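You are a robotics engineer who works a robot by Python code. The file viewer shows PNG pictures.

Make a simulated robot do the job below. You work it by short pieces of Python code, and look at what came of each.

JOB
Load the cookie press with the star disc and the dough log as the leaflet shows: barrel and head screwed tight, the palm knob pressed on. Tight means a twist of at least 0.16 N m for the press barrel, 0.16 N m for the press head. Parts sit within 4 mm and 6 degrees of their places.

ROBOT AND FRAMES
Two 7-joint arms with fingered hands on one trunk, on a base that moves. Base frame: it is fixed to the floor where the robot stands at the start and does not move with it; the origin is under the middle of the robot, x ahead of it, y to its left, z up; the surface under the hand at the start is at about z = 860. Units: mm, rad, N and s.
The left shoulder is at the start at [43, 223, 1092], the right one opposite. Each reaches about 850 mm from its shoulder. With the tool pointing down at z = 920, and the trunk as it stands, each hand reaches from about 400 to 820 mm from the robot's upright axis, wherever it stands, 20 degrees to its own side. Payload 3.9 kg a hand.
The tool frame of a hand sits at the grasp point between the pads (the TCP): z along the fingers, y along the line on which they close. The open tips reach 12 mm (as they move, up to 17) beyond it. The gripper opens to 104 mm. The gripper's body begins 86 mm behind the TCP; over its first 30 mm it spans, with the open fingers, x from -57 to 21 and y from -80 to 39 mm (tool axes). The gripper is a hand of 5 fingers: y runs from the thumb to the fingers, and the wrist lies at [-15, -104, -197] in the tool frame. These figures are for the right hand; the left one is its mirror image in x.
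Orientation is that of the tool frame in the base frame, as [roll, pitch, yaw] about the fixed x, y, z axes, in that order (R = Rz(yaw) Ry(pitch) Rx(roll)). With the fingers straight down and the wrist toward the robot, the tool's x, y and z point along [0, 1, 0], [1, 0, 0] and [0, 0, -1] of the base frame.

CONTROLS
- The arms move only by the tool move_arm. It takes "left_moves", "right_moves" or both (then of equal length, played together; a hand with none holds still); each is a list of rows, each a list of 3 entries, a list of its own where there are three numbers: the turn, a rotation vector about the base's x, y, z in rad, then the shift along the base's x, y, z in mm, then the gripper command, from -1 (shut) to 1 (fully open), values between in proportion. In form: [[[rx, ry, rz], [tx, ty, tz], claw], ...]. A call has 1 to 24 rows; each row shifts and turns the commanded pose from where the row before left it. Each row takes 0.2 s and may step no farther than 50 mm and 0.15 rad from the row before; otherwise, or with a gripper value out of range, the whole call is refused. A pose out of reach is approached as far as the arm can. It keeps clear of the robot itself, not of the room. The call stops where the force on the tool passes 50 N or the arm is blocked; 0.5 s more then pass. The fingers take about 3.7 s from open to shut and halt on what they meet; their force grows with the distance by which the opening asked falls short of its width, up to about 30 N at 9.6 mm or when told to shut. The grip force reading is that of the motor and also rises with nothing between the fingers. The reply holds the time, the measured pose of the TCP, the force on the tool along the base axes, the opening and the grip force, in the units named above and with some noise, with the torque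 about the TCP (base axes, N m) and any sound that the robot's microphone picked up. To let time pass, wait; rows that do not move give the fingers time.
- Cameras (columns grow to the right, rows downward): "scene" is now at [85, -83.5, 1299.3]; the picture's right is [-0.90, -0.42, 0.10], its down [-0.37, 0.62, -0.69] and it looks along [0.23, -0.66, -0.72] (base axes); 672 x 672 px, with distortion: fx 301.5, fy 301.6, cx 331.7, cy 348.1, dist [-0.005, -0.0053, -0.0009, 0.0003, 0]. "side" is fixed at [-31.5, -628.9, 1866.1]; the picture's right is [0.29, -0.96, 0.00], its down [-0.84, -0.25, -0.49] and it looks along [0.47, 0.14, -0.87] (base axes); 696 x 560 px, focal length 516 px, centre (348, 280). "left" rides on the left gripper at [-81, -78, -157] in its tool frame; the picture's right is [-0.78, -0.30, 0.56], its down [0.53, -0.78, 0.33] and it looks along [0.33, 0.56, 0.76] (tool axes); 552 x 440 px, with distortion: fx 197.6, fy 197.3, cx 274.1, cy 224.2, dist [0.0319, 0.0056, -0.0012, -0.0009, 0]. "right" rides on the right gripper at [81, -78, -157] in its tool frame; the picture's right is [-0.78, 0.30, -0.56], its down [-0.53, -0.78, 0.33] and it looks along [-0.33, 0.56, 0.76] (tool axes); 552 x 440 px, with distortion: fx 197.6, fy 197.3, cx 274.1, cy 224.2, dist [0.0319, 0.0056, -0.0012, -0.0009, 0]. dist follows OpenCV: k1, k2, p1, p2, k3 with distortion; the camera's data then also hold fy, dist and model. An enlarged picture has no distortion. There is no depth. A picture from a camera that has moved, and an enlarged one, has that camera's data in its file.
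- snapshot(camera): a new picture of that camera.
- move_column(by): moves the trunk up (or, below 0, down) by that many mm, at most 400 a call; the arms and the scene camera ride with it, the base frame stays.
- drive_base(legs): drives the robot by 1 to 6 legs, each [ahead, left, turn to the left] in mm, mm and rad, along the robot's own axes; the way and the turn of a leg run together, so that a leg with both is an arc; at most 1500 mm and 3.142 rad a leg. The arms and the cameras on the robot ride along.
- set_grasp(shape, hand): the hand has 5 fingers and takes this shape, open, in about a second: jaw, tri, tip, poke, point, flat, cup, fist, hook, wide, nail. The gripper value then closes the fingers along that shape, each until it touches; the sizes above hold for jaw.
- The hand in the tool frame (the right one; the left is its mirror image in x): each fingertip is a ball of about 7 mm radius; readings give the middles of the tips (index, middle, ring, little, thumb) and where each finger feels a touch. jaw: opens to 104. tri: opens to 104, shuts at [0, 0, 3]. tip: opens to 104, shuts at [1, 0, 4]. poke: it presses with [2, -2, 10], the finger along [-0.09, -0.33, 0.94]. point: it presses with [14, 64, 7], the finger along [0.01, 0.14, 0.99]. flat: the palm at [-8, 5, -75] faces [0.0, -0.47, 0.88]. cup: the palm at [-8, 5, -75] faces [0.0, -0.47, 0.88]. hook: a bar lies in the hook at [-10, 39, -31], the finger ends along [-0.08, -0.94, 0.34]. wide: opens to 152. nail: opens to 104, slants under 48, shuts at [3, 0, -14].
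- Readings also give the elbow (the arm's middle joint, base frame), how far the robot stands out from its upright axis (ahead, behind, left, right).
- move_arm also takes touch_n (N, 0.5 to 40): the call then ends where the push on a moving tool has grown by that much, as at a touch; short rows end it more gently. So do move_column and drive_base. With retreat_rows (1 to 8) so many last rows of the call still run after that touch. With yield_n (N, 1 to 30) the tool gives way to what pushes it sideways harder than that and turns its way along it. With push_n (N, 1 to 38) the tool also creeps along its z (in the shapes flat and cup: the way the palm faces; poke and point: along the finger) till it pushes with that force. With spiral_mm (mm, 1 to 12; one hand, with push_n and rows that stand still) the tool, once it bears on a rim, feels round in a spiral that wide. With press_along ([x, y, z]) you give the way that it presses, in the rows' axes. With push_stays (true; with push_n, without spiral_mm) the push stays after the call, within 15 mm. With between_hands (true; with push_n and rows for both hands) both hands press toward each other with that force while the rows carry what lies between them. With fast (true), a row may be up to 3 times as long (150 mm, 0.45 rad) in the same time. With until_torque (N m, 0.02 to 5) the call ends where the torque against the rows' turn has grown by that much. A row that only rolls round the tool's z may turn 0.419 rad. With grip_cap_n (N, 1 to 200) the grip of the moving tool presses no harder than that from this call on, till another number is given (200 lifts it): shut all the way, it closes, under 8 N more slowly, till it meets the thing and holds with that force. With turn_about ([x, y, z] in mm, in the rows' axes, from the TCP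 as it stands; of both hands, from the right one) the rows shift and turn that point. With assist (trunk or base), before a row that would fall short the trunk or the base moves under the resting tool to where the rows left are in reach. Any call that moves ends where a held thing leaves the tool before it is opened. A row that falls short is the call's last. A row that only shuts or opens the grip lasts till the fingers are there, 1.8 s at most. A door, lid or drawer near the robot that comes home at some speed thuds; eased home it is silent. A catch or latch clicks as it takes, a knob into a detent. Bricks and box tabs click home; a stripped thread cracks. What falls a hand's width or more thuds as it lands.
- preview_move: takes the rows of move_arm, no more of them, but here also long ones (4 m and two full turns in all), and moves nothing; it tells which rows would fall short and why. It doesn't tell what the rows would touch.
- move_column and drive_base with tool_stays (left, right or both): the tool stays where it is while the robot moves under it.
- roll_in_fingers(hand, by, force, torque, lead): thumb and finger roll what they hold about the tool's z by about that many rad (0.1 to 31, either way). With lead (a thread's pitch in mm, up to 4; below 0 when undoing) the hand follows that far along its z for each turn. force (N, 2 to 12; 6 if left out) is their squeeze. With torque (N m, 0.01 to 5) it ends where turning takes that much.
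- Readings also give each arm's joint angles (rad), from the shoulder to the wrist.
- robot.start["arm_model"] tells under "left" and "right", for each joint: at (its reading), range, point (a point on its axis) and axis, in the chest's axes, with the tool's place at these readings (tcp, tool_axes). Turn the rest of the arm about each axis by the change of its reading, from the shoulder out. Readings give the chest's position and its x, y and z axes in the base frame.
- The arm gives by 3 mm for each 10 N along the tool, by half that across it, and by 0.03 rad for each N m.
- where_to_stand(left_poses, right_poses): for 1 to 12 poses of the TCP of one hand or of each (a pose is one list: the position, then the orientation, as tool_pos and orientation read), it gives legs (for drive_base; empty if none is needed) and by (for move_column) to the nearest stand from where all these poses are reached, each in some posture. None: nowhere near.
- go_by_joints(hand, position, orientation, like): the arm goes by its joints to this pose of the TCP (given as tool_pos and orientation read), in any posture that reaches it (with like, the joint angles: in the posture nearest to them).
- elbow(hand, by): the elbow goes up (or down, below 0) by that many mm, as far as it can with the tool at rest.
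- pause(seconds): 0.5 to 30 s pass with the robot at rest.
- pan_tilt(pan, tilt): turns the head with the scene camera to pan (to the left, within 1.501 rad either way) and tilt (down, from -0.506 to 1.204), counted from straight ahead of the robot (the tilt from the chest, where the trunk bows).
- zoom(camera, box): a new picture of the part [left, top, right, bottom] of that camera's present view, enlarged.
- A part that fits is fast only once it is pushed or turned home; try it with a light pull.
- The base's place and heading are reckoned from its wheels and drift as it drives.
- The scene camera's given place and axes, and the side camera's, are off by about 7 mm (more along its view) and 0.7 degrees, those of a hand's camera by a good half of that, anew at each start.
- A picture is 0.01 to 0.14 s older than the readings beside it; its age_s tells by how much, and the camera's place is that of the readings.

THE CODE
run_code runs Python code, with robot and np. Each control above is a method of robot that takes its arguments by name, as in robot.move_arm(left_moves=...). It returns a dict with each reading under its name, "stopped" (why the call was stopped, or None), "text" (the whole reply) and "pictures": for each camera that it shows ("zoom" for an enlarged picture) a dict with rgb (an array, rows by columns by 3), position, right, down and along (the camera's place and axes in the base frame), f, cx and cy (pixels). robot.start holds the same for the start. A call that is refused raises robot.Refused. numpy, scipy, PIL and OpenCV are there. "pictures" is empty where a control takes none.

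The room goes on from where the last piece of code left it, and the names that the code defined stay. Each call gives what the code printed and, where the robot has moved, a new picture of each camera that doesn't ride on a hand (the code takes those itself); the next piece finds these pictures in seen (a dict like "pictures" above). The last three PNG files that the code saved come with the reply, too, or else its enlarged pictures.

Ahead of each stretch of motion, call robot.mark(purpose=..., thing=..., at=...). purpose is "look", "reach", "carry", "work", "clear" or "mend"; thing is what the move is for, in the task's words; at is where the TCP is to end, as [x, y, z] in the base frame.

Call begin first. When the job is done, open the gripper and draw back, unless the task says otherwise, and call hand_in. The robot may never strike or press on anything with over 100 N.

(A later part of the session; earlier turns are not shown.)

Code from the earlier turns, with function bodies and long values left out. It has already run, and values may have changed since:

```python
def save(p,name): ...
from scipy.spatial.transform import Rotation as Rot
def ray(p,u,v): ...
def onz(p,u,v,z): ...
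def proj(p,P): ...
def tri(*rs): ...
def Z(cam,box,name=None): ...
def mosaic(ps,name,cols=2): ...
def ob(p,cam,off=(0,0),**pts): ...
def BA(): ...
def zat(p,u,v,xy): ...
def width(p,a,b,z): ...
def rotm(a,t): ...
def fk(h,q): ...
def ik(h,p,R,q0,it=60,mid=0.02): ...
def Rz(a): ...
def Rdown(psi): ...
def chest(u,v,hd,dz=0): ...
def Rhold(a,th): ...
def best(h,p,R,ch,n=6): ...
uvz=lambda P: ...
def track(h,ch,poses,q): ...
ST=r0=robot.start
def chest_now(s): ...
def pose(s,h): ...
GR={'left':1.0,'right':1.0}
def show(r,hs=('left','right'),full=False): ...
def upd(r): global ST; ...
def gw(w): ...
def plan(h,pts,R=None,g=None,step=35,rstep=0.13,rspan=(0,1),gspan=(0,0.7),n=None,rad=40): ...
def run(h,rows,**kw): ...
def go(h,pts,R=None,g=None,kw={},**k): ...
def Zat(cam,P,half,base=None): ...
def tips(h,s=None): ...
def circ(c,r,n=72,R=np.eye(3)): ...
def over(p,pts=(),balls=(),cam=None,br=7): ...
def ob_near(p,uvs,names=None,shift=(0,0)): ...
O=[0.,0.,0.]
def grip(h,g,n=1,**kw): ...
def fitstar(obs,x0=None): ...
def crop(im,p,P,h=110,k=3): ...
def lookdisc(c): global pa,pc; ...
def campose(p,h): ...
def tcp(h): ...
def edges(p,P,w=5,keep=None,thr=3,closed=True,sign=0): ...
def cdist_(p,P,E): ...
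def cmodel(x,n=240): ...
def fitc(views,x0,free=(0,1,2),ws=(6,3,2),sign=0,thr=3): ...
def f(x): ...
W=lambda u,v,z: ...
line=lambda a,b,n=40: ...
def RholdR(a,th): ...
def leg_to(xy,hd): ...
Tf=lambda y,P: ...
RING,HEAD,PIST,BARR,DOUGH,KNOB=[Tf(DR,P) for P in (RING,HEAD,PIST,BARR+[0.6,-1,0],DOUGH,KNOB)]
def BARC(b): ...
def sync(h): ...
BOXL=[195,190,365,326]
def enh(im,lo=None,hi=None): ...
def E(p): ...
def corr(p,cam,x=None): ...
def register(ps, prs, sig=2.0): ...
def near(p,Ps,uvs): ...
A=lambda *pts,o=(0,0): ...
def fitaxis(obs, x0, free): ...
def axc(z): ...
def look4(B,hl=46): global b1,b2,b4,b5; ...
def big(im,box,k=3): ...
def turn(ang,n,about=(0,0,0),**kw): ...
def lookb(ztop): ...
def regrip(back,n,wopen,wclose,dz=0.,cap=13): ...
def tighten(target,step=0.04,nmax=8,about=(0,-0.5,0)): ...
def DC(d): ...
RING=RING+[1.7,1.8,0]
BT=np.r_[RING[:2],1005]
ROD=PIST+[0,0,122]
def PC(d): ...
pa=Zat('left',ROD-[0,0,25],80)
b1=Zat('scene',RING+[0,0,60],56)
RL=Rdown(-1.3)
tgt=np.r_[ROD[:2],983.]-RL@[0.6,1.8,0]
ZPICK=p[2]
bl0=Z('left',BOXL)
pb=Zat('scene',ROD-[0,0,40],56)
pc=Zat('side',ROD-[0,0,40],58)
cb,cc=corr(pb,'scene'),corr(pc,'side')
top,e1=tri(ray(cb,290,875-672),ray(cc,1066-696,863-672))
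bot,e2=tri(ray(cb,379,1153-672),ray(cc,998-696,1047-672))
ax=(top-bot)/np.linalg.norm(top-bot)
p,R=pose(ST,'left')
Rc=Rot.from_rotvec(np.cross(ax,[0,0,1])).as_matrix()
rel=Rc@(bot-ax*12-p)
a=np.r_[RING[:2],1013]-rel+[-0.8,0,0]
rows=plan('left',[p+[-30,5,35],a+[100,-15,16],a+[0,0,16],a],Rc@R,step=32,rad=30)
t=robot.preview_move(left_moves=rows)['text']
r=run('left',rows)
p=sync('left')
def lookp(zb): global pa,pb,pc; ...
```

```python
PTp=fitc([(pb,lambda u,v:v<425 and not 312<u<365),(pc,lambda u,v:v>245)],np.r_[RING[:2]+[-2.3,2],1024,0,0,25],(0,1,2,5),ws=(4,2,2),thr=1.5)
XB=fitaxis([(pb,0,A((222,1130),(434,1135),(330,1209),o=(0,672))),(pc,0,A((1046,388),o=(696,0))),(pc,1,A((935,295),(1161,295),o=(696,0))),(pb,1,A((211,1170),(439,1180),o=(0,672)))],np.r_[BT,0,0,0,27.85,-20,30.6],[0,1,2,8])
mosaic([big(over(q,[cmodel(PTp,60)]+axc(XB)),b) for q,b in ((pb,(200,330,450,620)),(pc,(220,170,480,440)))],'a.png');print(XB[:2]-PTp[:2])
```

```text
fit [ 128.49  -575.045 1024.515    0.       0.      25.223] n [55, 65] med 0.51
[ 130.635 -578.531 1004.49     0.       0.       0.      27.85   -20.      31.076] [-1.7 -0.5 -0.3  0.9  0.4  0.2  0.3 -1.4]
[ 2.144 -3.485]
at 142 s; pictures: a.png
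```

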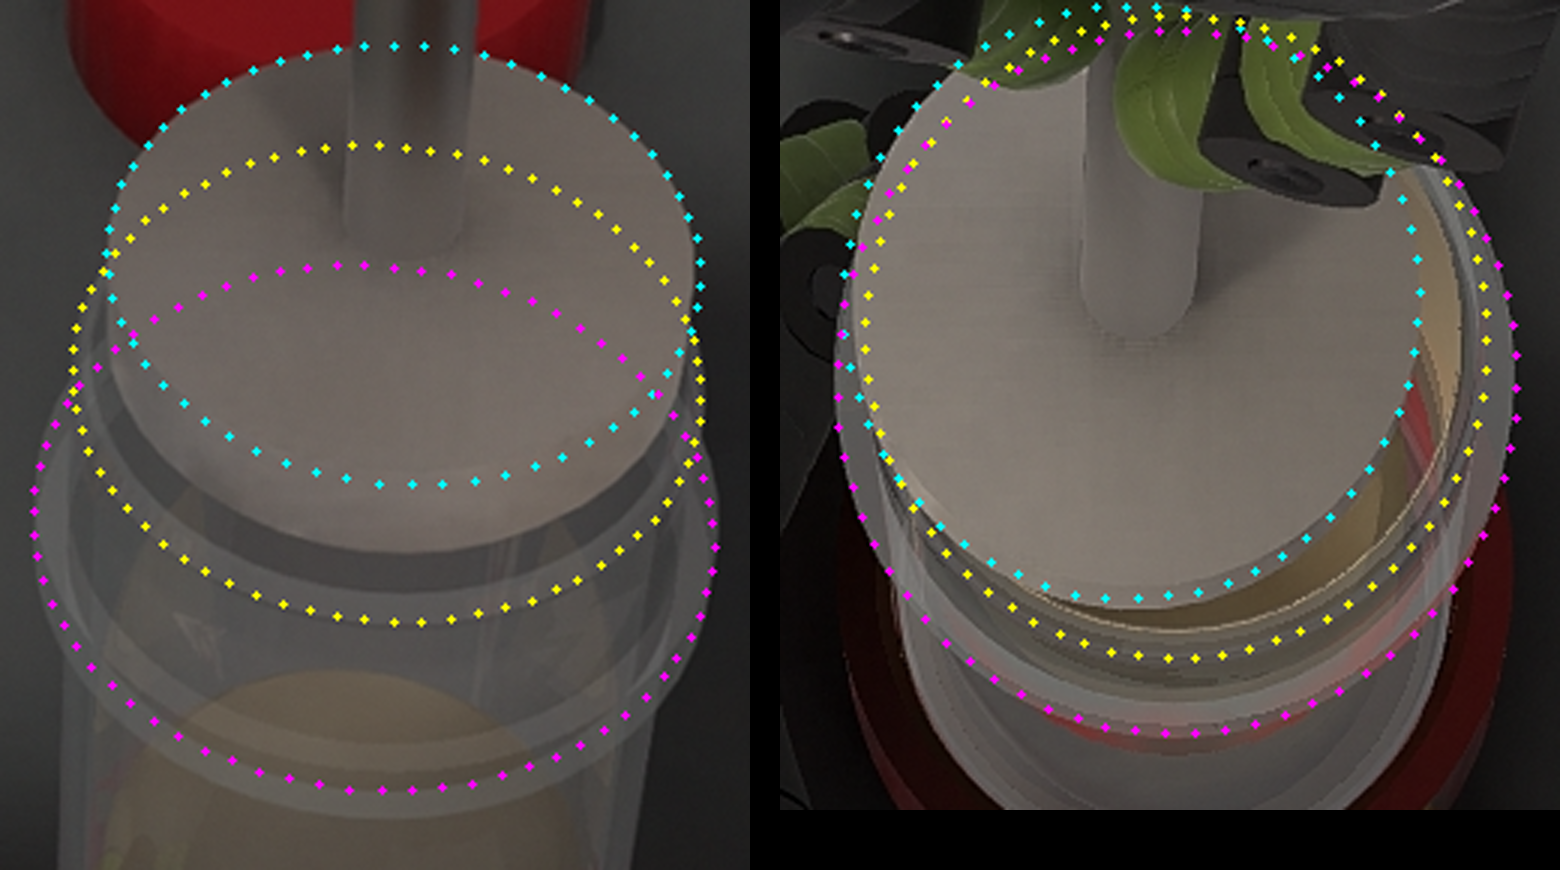

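```python
g=GR['left'];z0=sync('left')[2]
r=run('left',[[O,[1.2,-2.0,-1.5],g],[O,[0.8,-1.3,-2.5],g],[O,[0,0,-2],g]]+[[O,[0,0,-2],g]]*5+[[O,[0,0,-5],g]]*11+[[O,[0,0,-2],g]]*5,touch_n=2.5);show(r);print(z0-sync('left')[2])
lookp(937)
```

```text
t 143.7 stopped: stopped in row 6 (left hand): the force on the tool changed by as much as was asked; the commanded pose now lies on the row's line, as far along as the tool got
  ! left joints allow a turn about the tool's z of: [4.189, -2.094]
  ! stopped in row 6 (left hand): the force on the tool changed by as much as was asked; the commanded pose now lies on the row's line, as far along as the tool got
left [ 133.  -580.1 1129.6] psi -1.301 z [ 0.02  -0.041 -0.999] F [-0.5, 0.9, 0.3] T [0.02, 0.0, 0.02] w 2.0 gf 8.7
   tips [[-8.8, 4.7, 1.9], [7.9, 7.0, 3.9], [24.6, -4.9, -65.5], [37.2, -5.8, -70.2], [-1.7, -9.1, 2.7]] {'left_touch': [[-4.6, 3.0, 2.5], [3.8, 3.5, 3.7], None, None, [-0.4, -4.0, 3.1]], "left joints allow a turn about the tool's z of": [4.189, -2.094]}
right [ 127.6 -578.1  878.1] psi 0.999 z [ 0.72  -0.464 -0.516] F [0.0, -2.1, -0.3] T [0.02, -0.01, 0.02] w 60.4 gf 14.7
   tips [[5.0, 39.0, 3.7], [-11.1, 39.1, 3.3], [-28.0, 31.4, 0.0], [-42.9, 35.3, -11.6], [0.2, -38.5, 3.4]] {'right_touch': [[4.5, 34.0, 3.8], [-10.6, 34.1, 3.9], [-25.6, 27.7, -1.1], None, [0.6, -32.8, 2.4]]}
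5.863545793771209
at 144 s; pictures: scene, side, a.png
```

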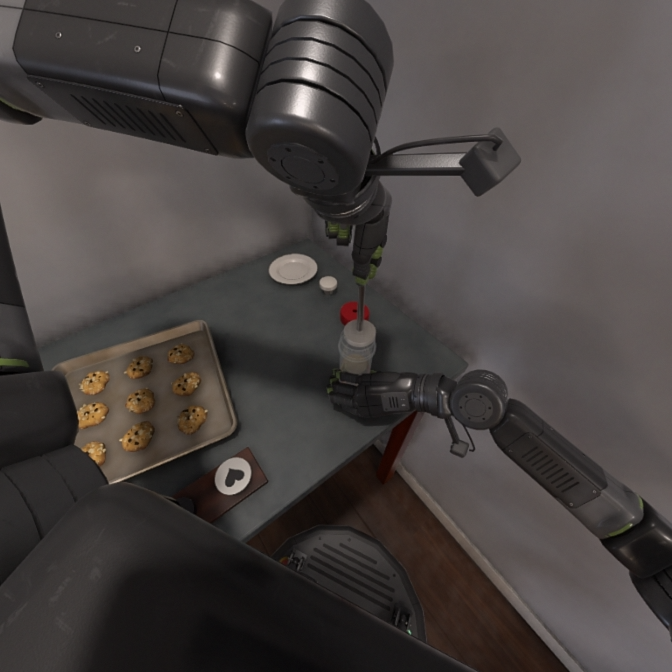

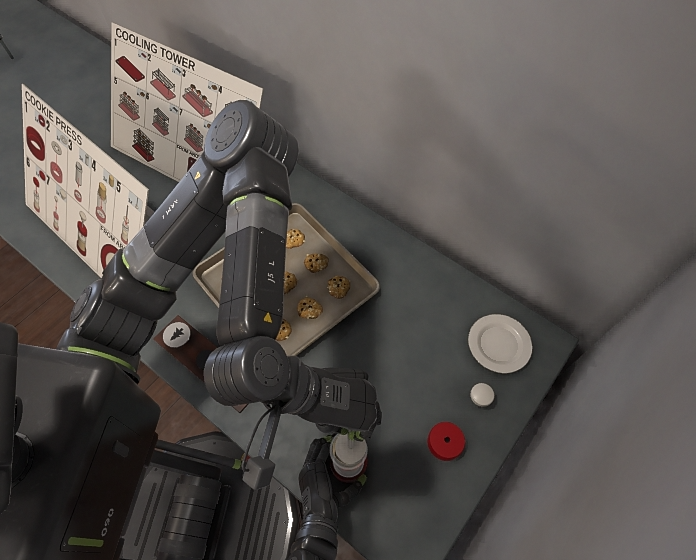

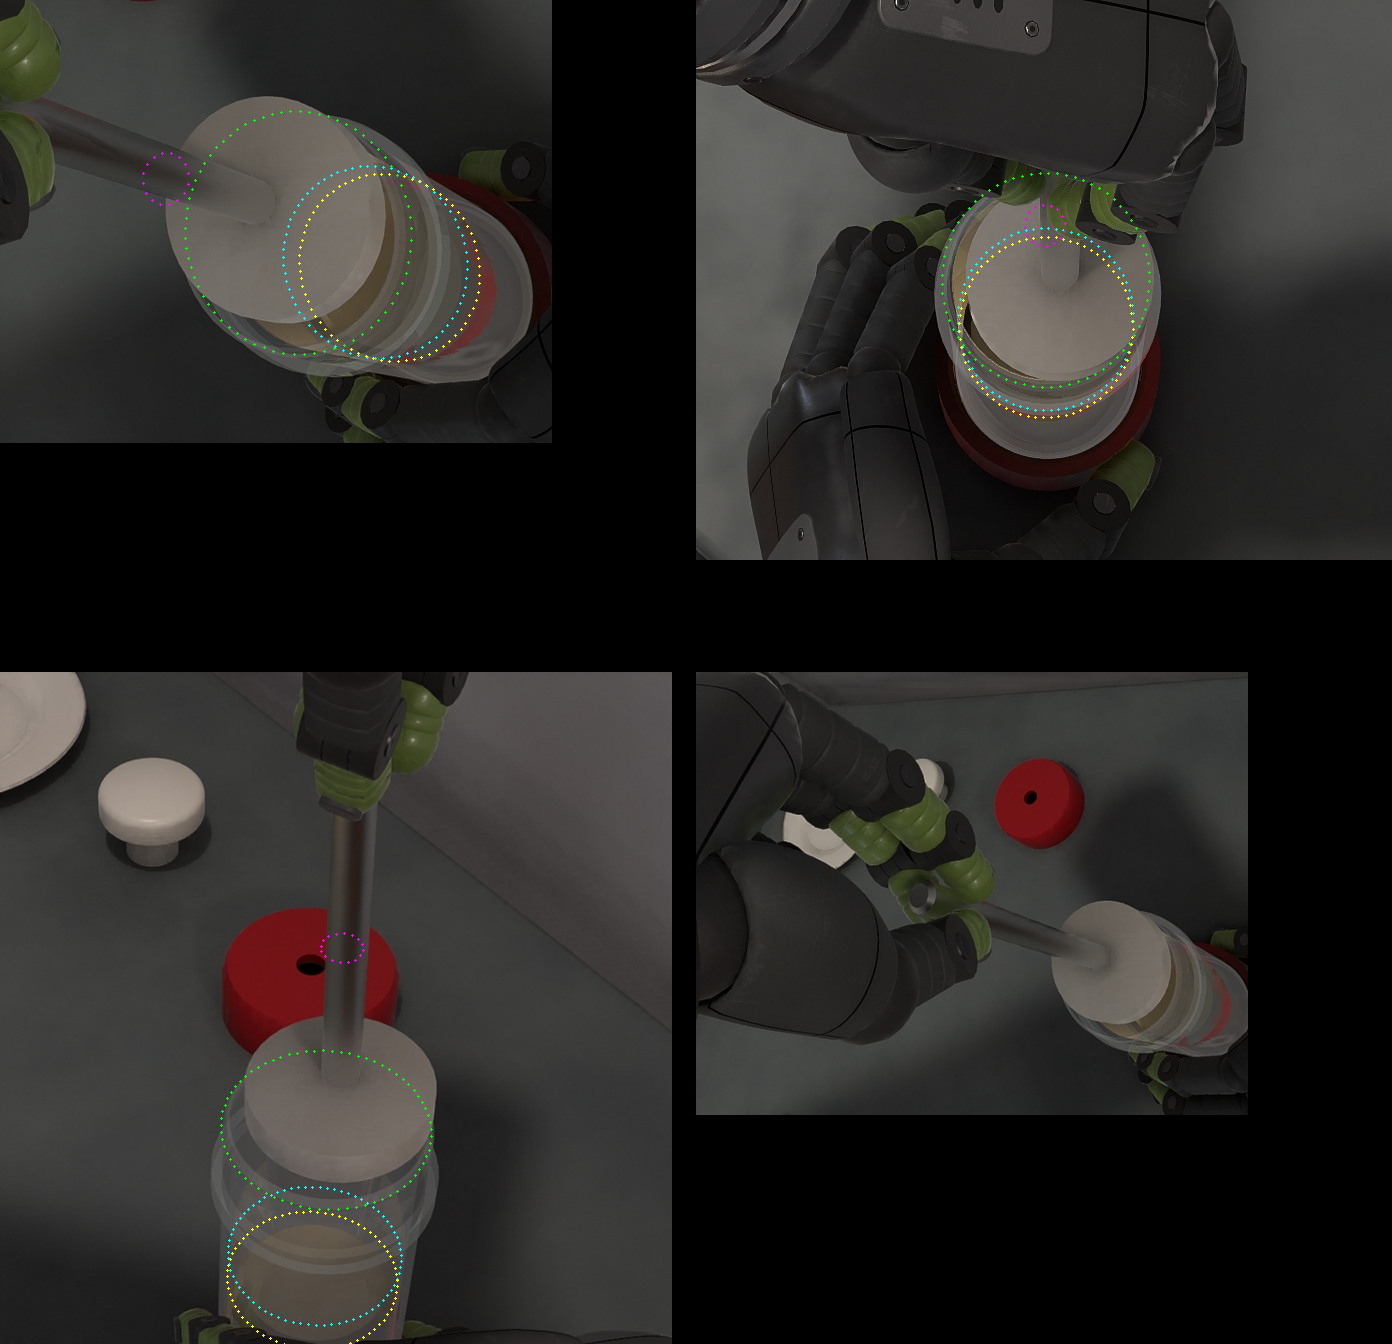

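```python
def fitpist(guess):
    x=fitc([(pb,lambda u,v:v<428 and not 312<u<372),(pc,lambda u,v:245<v<345)],np.r_[guess,0,0,25.0],(0,1,2),ws=(5,2,2),thr=1.5);print('to bore',XB[:2]-x[:2]);return x
PTp=fitpist([129,-582.5,1017])
d=XB[:2]-PTp[:2]
robot.mark(purpose='mend',thing='piston',at=[XB[0],XB[1],1060])
assert np.linalg.norm(d)<6
r=run('left',[[O,[0,0,2],g],[O,[d[0]*.85,d[1]*.85,0],g]]);show(r,['left'])
pb=Zat('scene',BT+[0,0,45],56);pc=Zat('side',BT,58)
PTp=fitpist(np.r_[XB[:2],PTp[2]+2])
mosaic([big(over(q,[cmodel(PTp,60)]+axc(XB)),b) for q,b in ((pb,(200,330,450,620)),(pc,(220,170,480,440)))],'a.png')
```

```text
fit [ 129.597 -581.918 1018.9      0.       0.      25.   ] n [55, 41] med 0.54
to bore [1.038 3.387]
t 144.4 stopped: None
  ! left joints allow a turn about the tool's z of: [4.189, -2.094]
left [ 133.6 -576.9 1130.4] psi -1.305 z [ 0.018 -0.038 -0.999] F [-0.2, 0.0, -1.0] T [0.0, 0.01, -0.01] w 1.7 gf 7.7
   tips [[-8.8, 4.7, 1.9], [7.9, 7.0, 3.9], [24.6, -4.9, -65.5], [37.2, -5.8, -70.2], [-1.7, -9.1, 2.7]] {'left_touch': [[-3.6, 3.0, 3.3], [3.8, 4.3, 4.4], None, None, [-0.6, -4.2, 1.9]], "left joints allow a turn about the tool's z of": [4.189, -2.094]}
fit [ 132.203 -577.398 1020.093    0.       0.      25.   ] n [43, 45] med 0.36
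to bore [-1.568 -1.132]
at 144 s; pictures: scene, side, a.png
```

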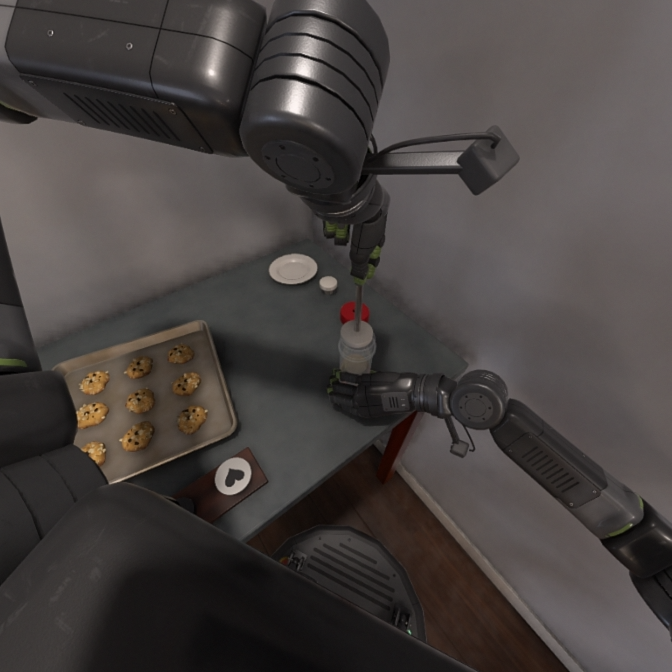

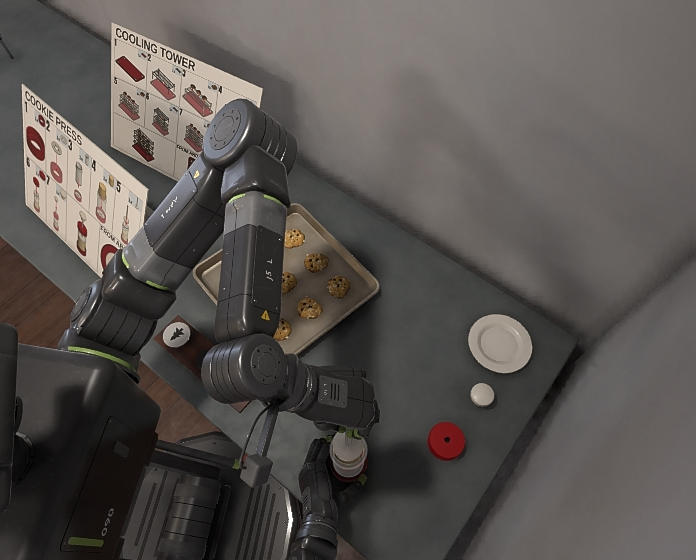

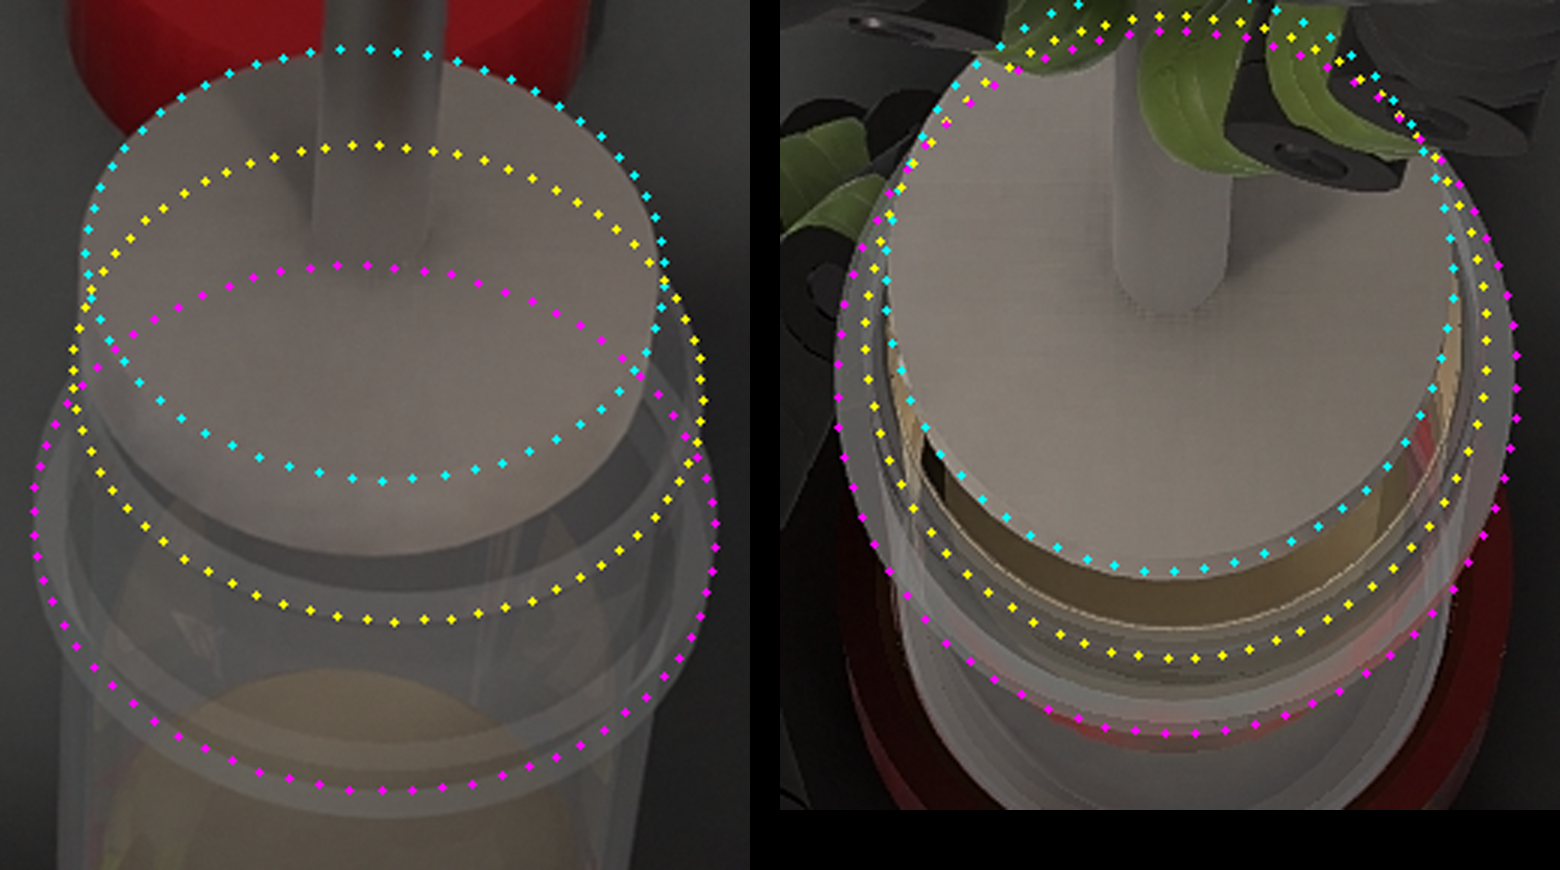

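```python
robot.mark(purpose='carry',thing='piston',at=[XB[0],XB[1],1060]);z0=sync('left')[2]
r=run('left',[[O,[-1.0,-0.3,-0.8],g],[O,[0,0,-1],g]]+[[O,[0,0,-1.5],g]]*5+[[O,[0,0,-5],g]]*11+[[O,[0,0,-2],g]]*6,touch_n=2.5);show(r);print(z0-sync('left')[2])
lookp(937)
```

```text
t 149.7 stopped: stopped in row 24 (left hand): the force on the tool changed by as much as was asked; the commanded pose now lies on the row's line, as far along as the tool got
  ! left joints allow a turn about the tool's z of: [4.363, -2.094]
  ! stopped in row 24 (left hand): the force on the tool changed by as much as was asked; the commanded pose now lies on the row's line, as far along as the tool got
left [ 132.9 -577.4 1059.8] psi -1.304 z [ 0.019 -0.042 -0.999] F [-0.3, 0.3, 1.7] T [0.01, 0.01, 0.01] w 1.8 gf 8.0
   tips [[-8.8, 4.7, 1.9], [8.8, 5.9, 4.0], [24.6, -4.9, -65.5], [37.2, -5.8, -70.2], [-1.7, -9.1, 2.7]] {'left_touch': [[-4.8, 2.9, 2.9], [4.0, 4.5, 4.8], None, None, [0.0, -4.1, 2.8]], "left joints allow a turn about the tool's z of": [4.363, -2.094]}
right [ 127.7 -578.1  878.2] psi 0.999 z [ 0.72  -0.464 -0.516] F [0.2, -0.4, 0.4] T [0.01, 0.03, 0.05] w 60.5 gf 14.6
   tips [[5.7, 39.6, 4.5], [-11.1, 39.1, 3.3], [-28.0, 31.4, 0.0], [-42.9, 35.3, -11.6], [0.2, -38.5, 3.4]] {'right_touch': [[6.6, 33.3, 4.3], [-10.6, 34.2, 3.8], [-26.2, 26.8, -1.9], None, [0.5, -33.1, 3.2]]}
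71.07823845117105
at 150 s; pictures: scene, side, a.png
```

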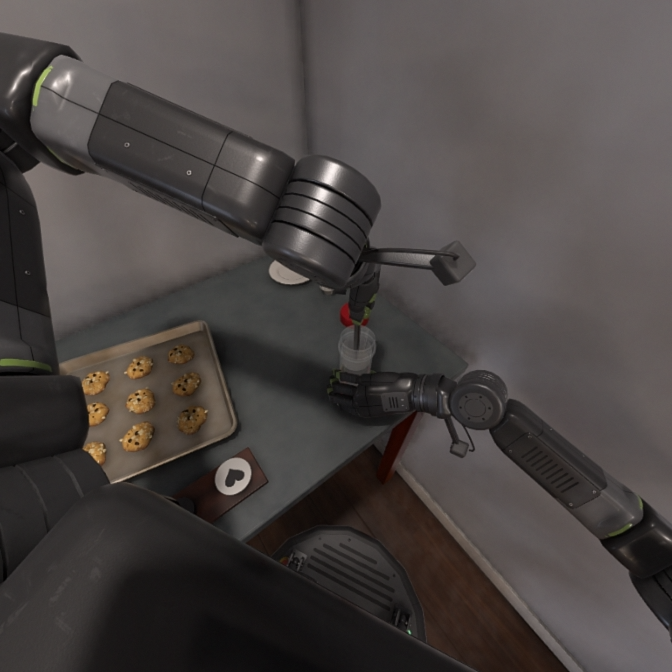

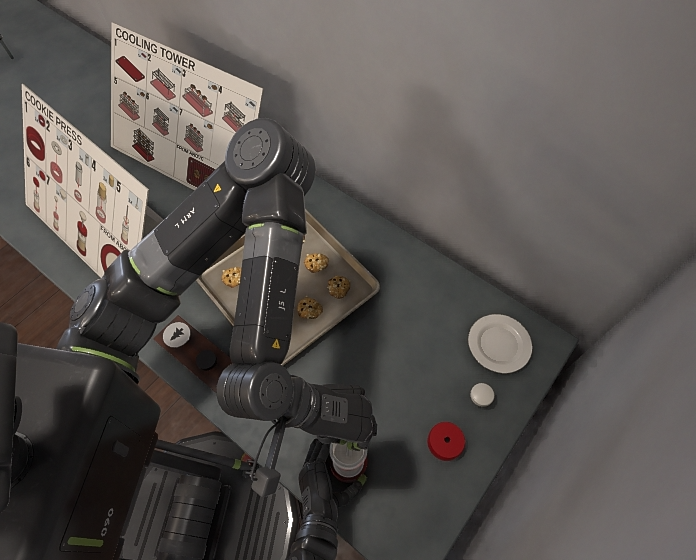

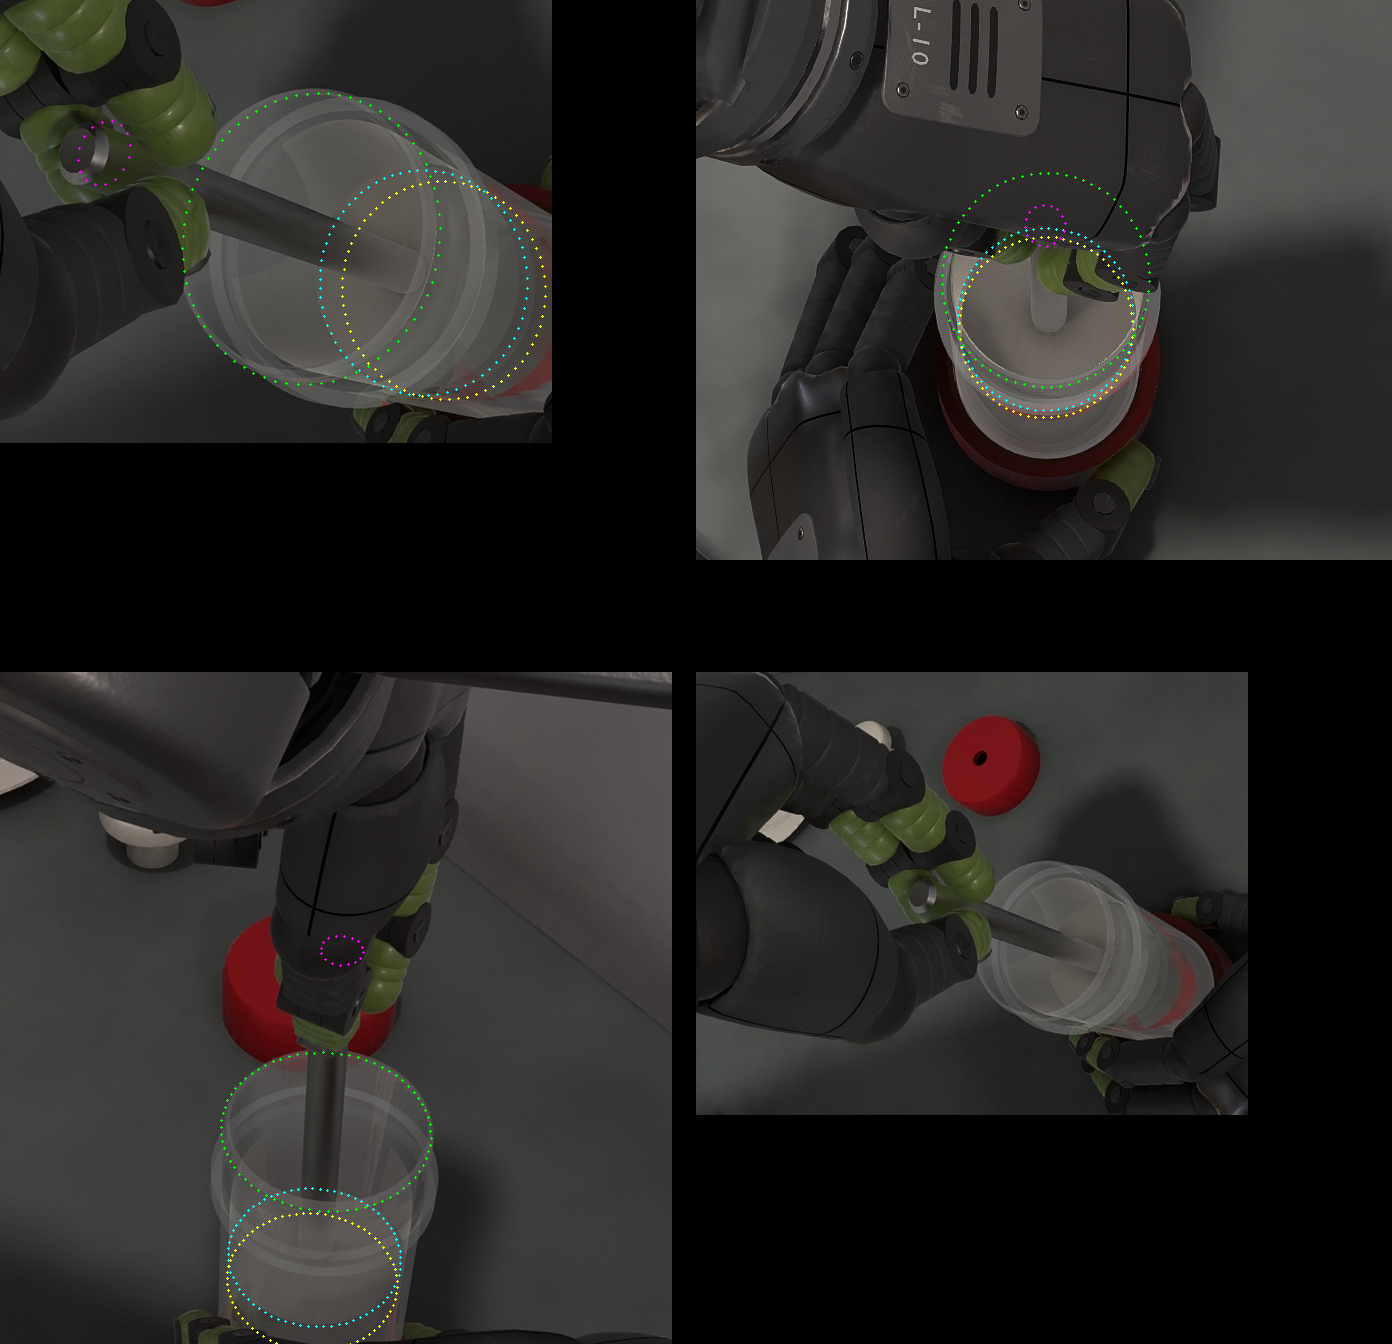

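```python
robot.mark(purpose='reach',thing='press head',at=[HEAD[0],HEAD[1],879])
p=sync('left');GR['left']=gw(30)
rows=[[O,O,gw(30)]]+plan('left',[p+[0,0,48],[HEAD[0],HEAD[1],1085],[HEAD[0],HEAD[1],918]],Rdown(-1.5),gw(86),step=34,rad=28,rspan=(0.1,0.6),gspan=(0,0.9))
t=robot.preview_move(left_moves=rows)['text'];print(t);assert t.startswith('every')
r=run('left',rows);show(r,['left'],True);print(sync('left'))
def HC(d): return [circ(d,33),circ(d-[0,0,24],34.2),circ(d,5.8,16)]
pa=Zat('left',HEAD,80);pb=Zat('scene',HEAD,56);pc=Zat('side',HEAD,58);pd=Zat('right',HEAD+[0,0,10],60)
mosaic([over(q,HC(HEAD),tips('left')[[0,1,4]]) for q in (pa,pc,pd,pb)],'a.png')
```

```text
every row is in reach
left fingertips at the last pose, as now bent (base frame): [[211.0, -747.0, 916.0], [229.0, -747.0, 915.0], [244.0, -735.0, 984.0], [256.0, -733.0, 989.0], [218.0, -733.0, 916.0]]
t 153.9 stopped: None
  ! left joints allow a turn about the tool's z of: [2.269, -2.443]
left [ 219.3 -742.7  918.4] psi -1.503 z [ 0.001  0.006 -1.   ] F [-0.7, 0.2, 0.1] T [-0.02, 0.02, 0.0] w 85.4 gf 0.1
   tips [[-9.5, 50.2, 3.9], [7.9, 49.8, 4.1], [25.5, -7.5, -55.1], [35.5, -7.9, -62.4], [-0.1, -51.4, 3.0]] {"left joints allow a turn about the tool's z of": [2.269, -2.443]}
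   q [1.838, 0.728, -2.044, 1.724, 1.061, -0.885, 1.187] elbow uvz [ 539. -242. 1217.] chest [-46.7, -193.4, 1170.5]
[ 219.308 -742.539  917.875]
at 154 s; pictures: scene, side, a.png
```

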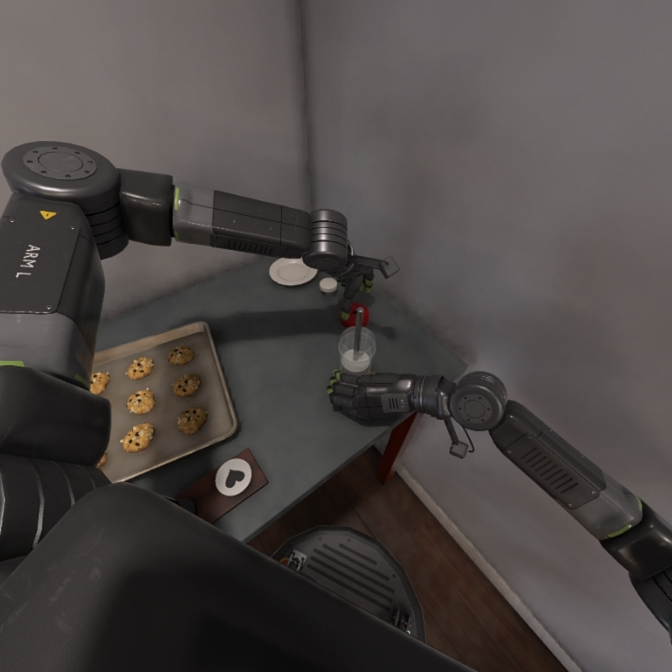

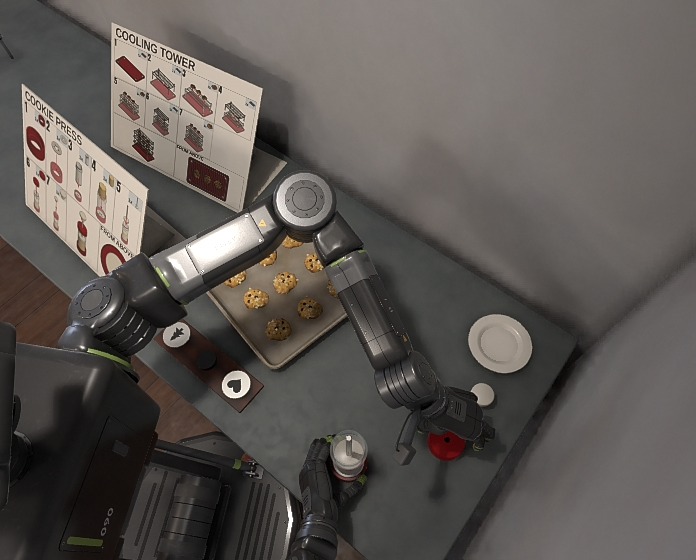

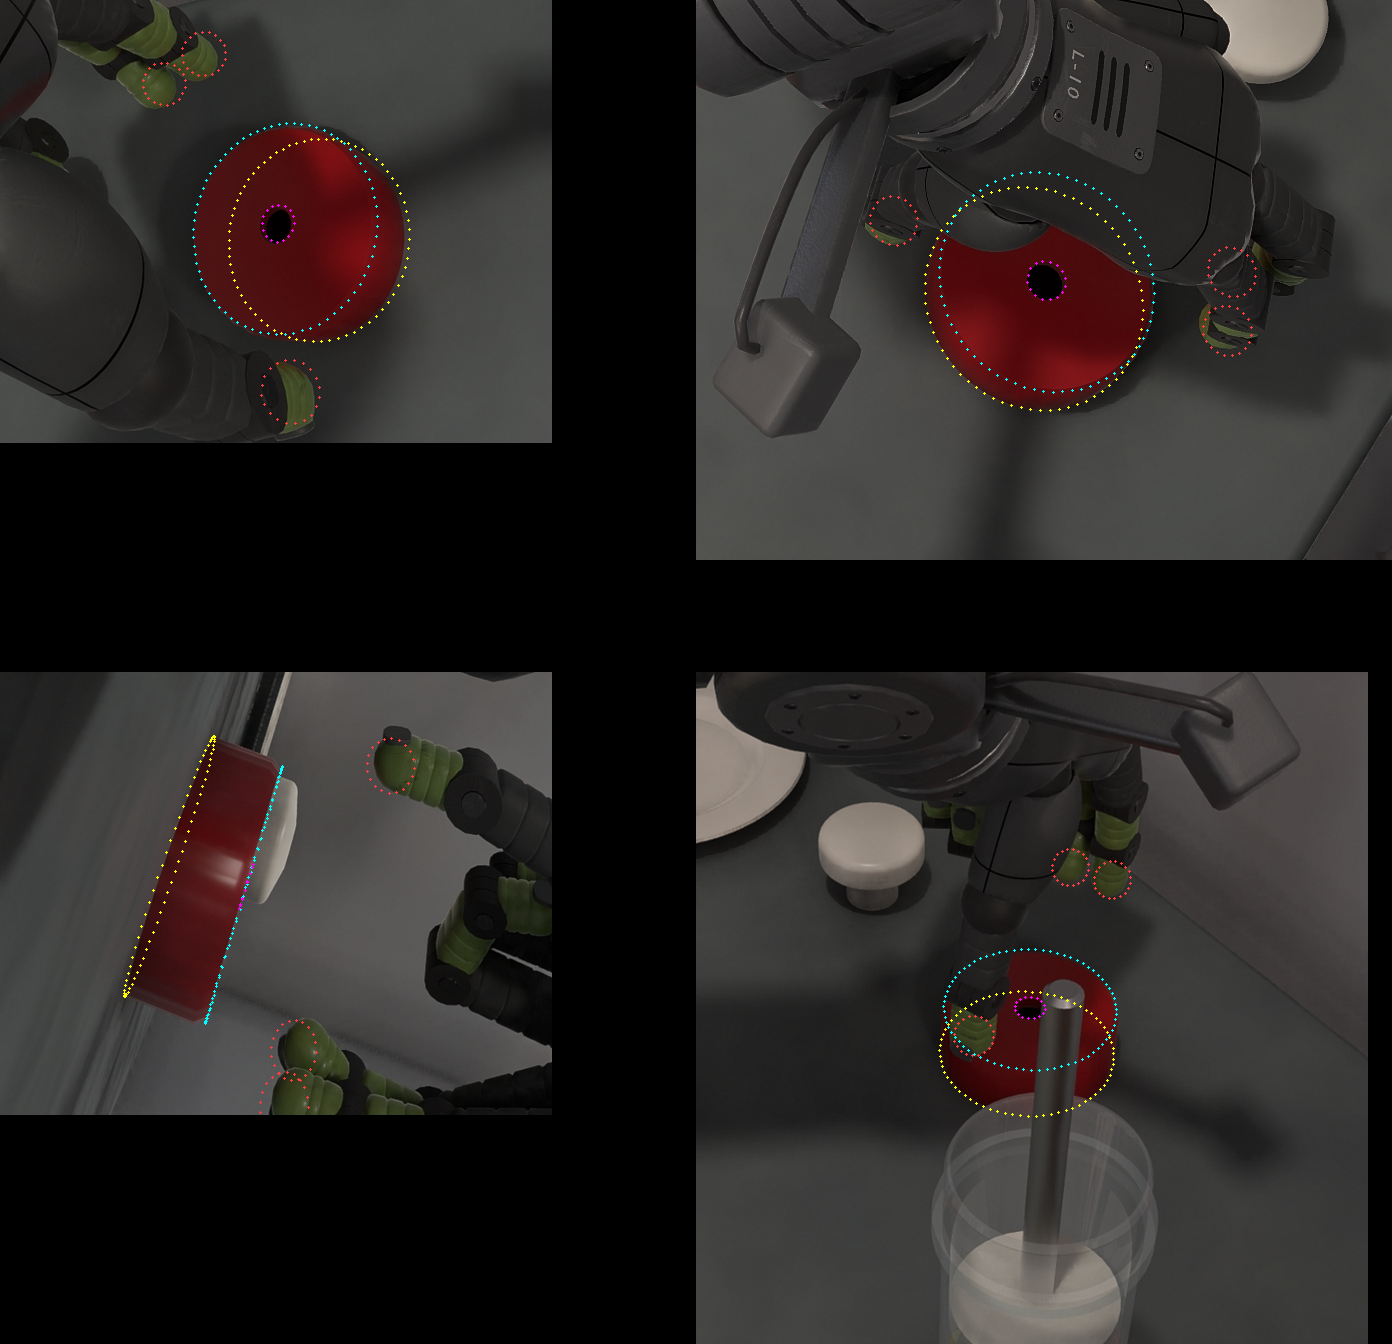

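```python
RODT=np.r_[XB[:2],1071];rs=Zat('side',RODT,58);rc=Zat('scene',RODT-[0,0,30],56)
RL=Rdown(-1.5);tgt=np.r_[HEAD[:2],879.7]-RL@[0.4,-0.3,0]
r=run('left',plan('left',[tgt],RL,gw(76),step=14,gspan=(0.4,1))+[[O,O,gw(50)]]*3,grip_cap_n=10);show(r,['left']);p=sync('left');ZPICK=p[2];bl0=Z('left',BOXL);HREL=HEAD-p;print(HREL)
t=r.get('left_touch')
if t and all(t[i] is not None for i in(0,1,4)) and not r['stopped']:
    robot.mark(purpose='carry',thing='press head',at=[XB[0],XB[1],1012])
    r=run('left',[[O,[0,0,d],GR['left']] for d in (3,6,8)]);show(r,['left']);p=sync('left')
pd=Zat('right',HEAD+[0,0,40],75)
mosaic([bl0,Z('left',BOXL),over(pd,HC(p+HREL)+[np.linspace(p+HREL,p+HREL+[0,0,63],20)])],'a.png')
mosaic([over(q,[circ(RODT,5,16)]+axc(XB)) for q in (rc,rs)],'b.png')
```

```text
t 156.7 stopped: None
  ! left joints allow a turn about the tool's z of: [0.524, -2.443]
left [ 220.3 -741.5  880.8] psi -1.503 z [ 0.002  0.004 -1.   ] F [0.0, -1.8, -0.4] T [-0.01, 0.03, 0.01] w 63.0 gf 9.9
   tips [[-8.9, 40.1, 4.1], [9.3, 37.2, 4.6], [25.5, -7.7, -64.1], [35.8, -6.9, -67.4], [-0.9, -36.6, 3.8]] {'left_mean force': [0.04, 0.14, 0.07], 'left_touch': [[-8.8, 34.7, 4.4], [7.4, 34.6, 4.3], None, None, [-1.4, -31.4, 4.0]], "left joints allow a turn about the tool's z of": [0.524, -2.443]}
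[-0.179 -0.459  4.183]
t 157.7 stopped: None
  ! left joints allow a turn about the tool's z of: [0.524, -2.618]
left [ 219.6 -740.8  897.5] psi -1.505 z [ 0.002  0.005 -1.   ] F [-0.9, -0.1, -0.9] T [0.0, 0.01, 0.01] w 63.0 gf 10.2
   tips [[-8.5, 38.7, 3.9], [9.3, 37.2, 4.6], [24.8, -4.3, -65.4], [37.1, -6.5, -70.5], [-0.9, -36.6, 3.8]] {'left_touch': [[-9.3, 34.0, 4.4], [7.0, 34.5, 3.8], None, None, [-1.1, -31.6, 3.8]], "left joints allow a turn about the tool's z of": [0.524, -2.618]}
at 158 s; pictures: scene, side, a.png, b.png
```

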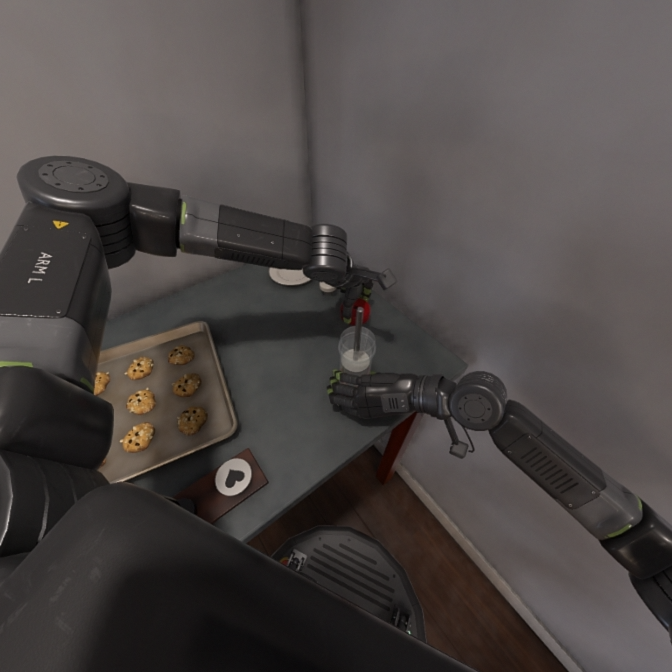

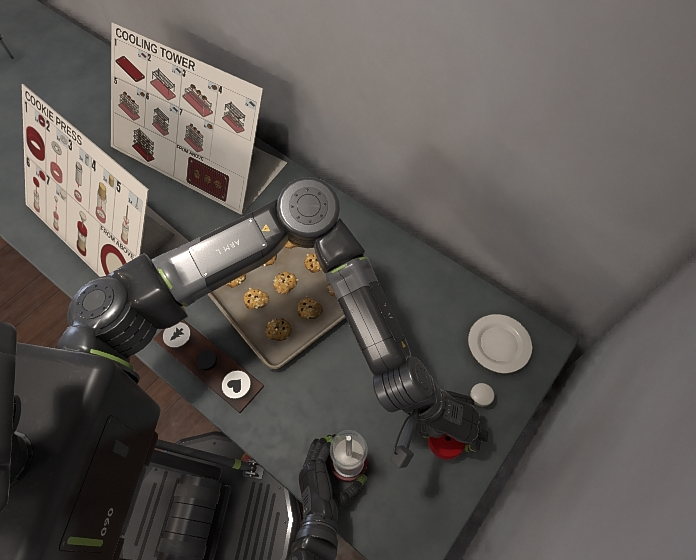

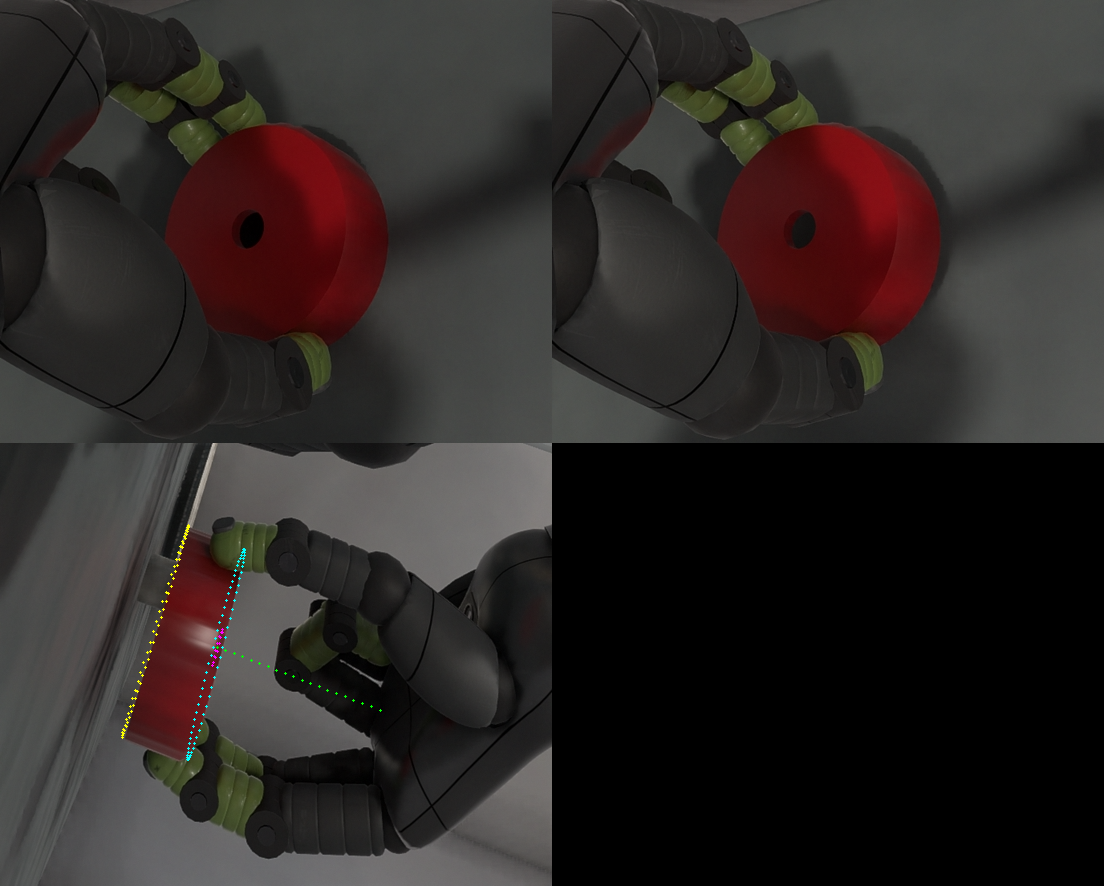

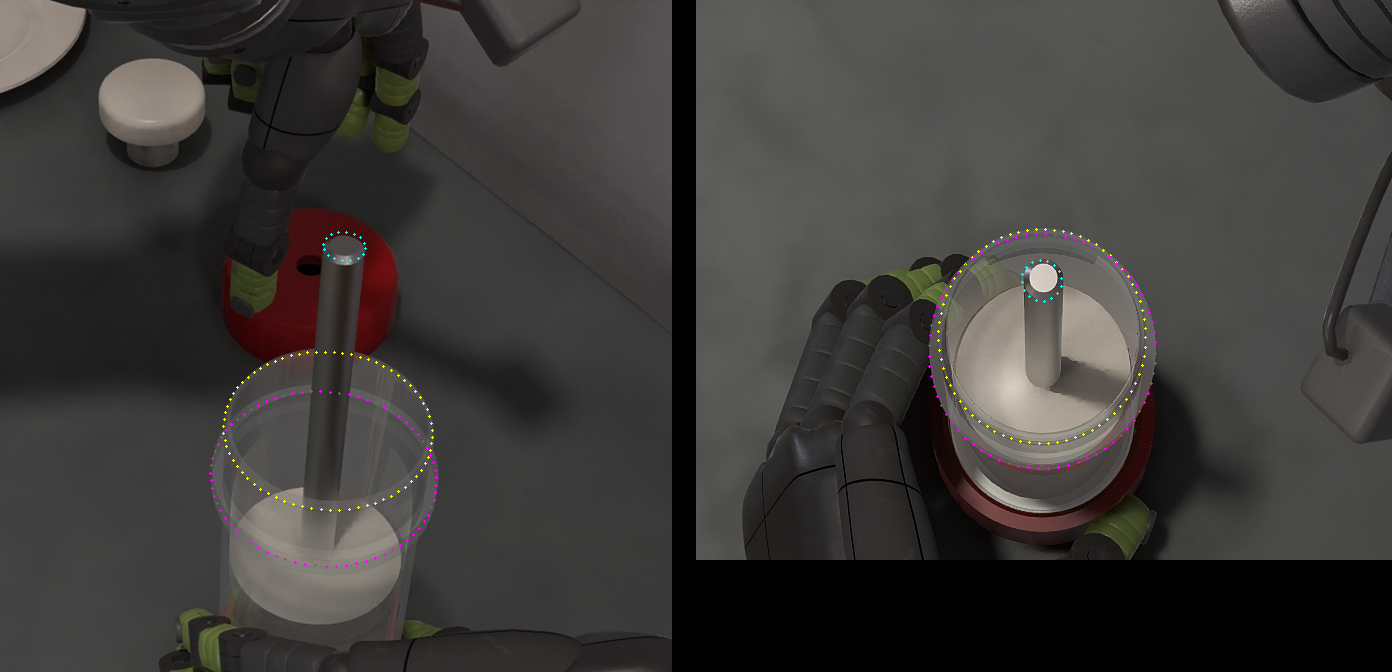

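```python
RODT,e=tri(ray(corr(rc,'scene'),344.5,246.5),ray(corr(rs,'side'),1043-696,277.5));print(RODT,e)
p=sync('left');a=np.r_[RODT[:2],0]-Rdown(-0.5)@[-0.5,1.3,0]
rows=plan('left',[[p[0],p[1],1010],[a[0]+45,a[1]-85,1112],a+[0,0,1112],a+[0,0,1083]],Rdown(-0.5),step=32,rad=22,rspan=(0.42,0.92));t=robot.preview_move(left_moves=rows)['text'];print(t,len(rows));assert t.startswith('every')
P_=p.copy()
for rw in rows:
    P_=P_+rw[1];d=np.linalg.norm(P_[:2]-RODT[:2])
    if d<75: print(round(d),round(P_[2]-20-RODT[2]),end=' | ')
    assert not(18<d<62 and P_[2]-20-RODT[2]<8)
r=run('left',rows);show(r,['left']);p=sync('left')
def lookh(zt):
    global pa,pb,pc
    c=np.r_[RODT[:2],zt]
    pa=Zat('left',c,60);pb=Zat('scene',RODT-[0,0,30],56);pc=Zat('side',RODT,58)
    mosaic([over(q,HC(c)+[circ(XB[:3],27.85)]) for q in (pa,pc,pb)],'a.png')
lookh(p[2]+4.2)
```

```text
[ 131.082 -578.738 1070.632] [np.float64(0.40340775560513714), np.float64(0.40340775560514025)]
every row is in reach
left fingertips at the last pose, as now bent (base frame): [[162.0, -605.0, 1080.0], [169.0, -589.0, 1080.0], [140.0, -555.0, 1150.0], [144.0, -543.0, 1155.0], [99.0, -562.0, 1081.0]] 18
62 21 | 41 21 | 22 21 | 5 18 | 1 5 | 1 -8 | t 161.8 stopped: None
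  ! left joints allow a turn about the tool's z of: [5.061, -1.222]
left [ 131.6 -579.7 1085.2] psi -0.498 z [ 0.005 -0.004 -1.   ] F [-0.4, 0.0, -0.2] T [0.0, 0.02, 0.02] w 62.9 gf 10.2
   tips [[-8.5, 38.7, 3.9], [9.3, 37.2, 4.6], [24.8, -4.3, -65.4], [37.1, -6.5, -70.5], [-0.6, -37.1, 3.1]] {'left_touch': [[-8.7, 34.1, 4.9], [6.6, 34.4, 3.4], None, None, [-1.8, -32.6, 2.8]], "left joints allow a turn about the tool's z of": [5.061, -1.222]}
at 162 s; pictures: scene, side, a.png
```

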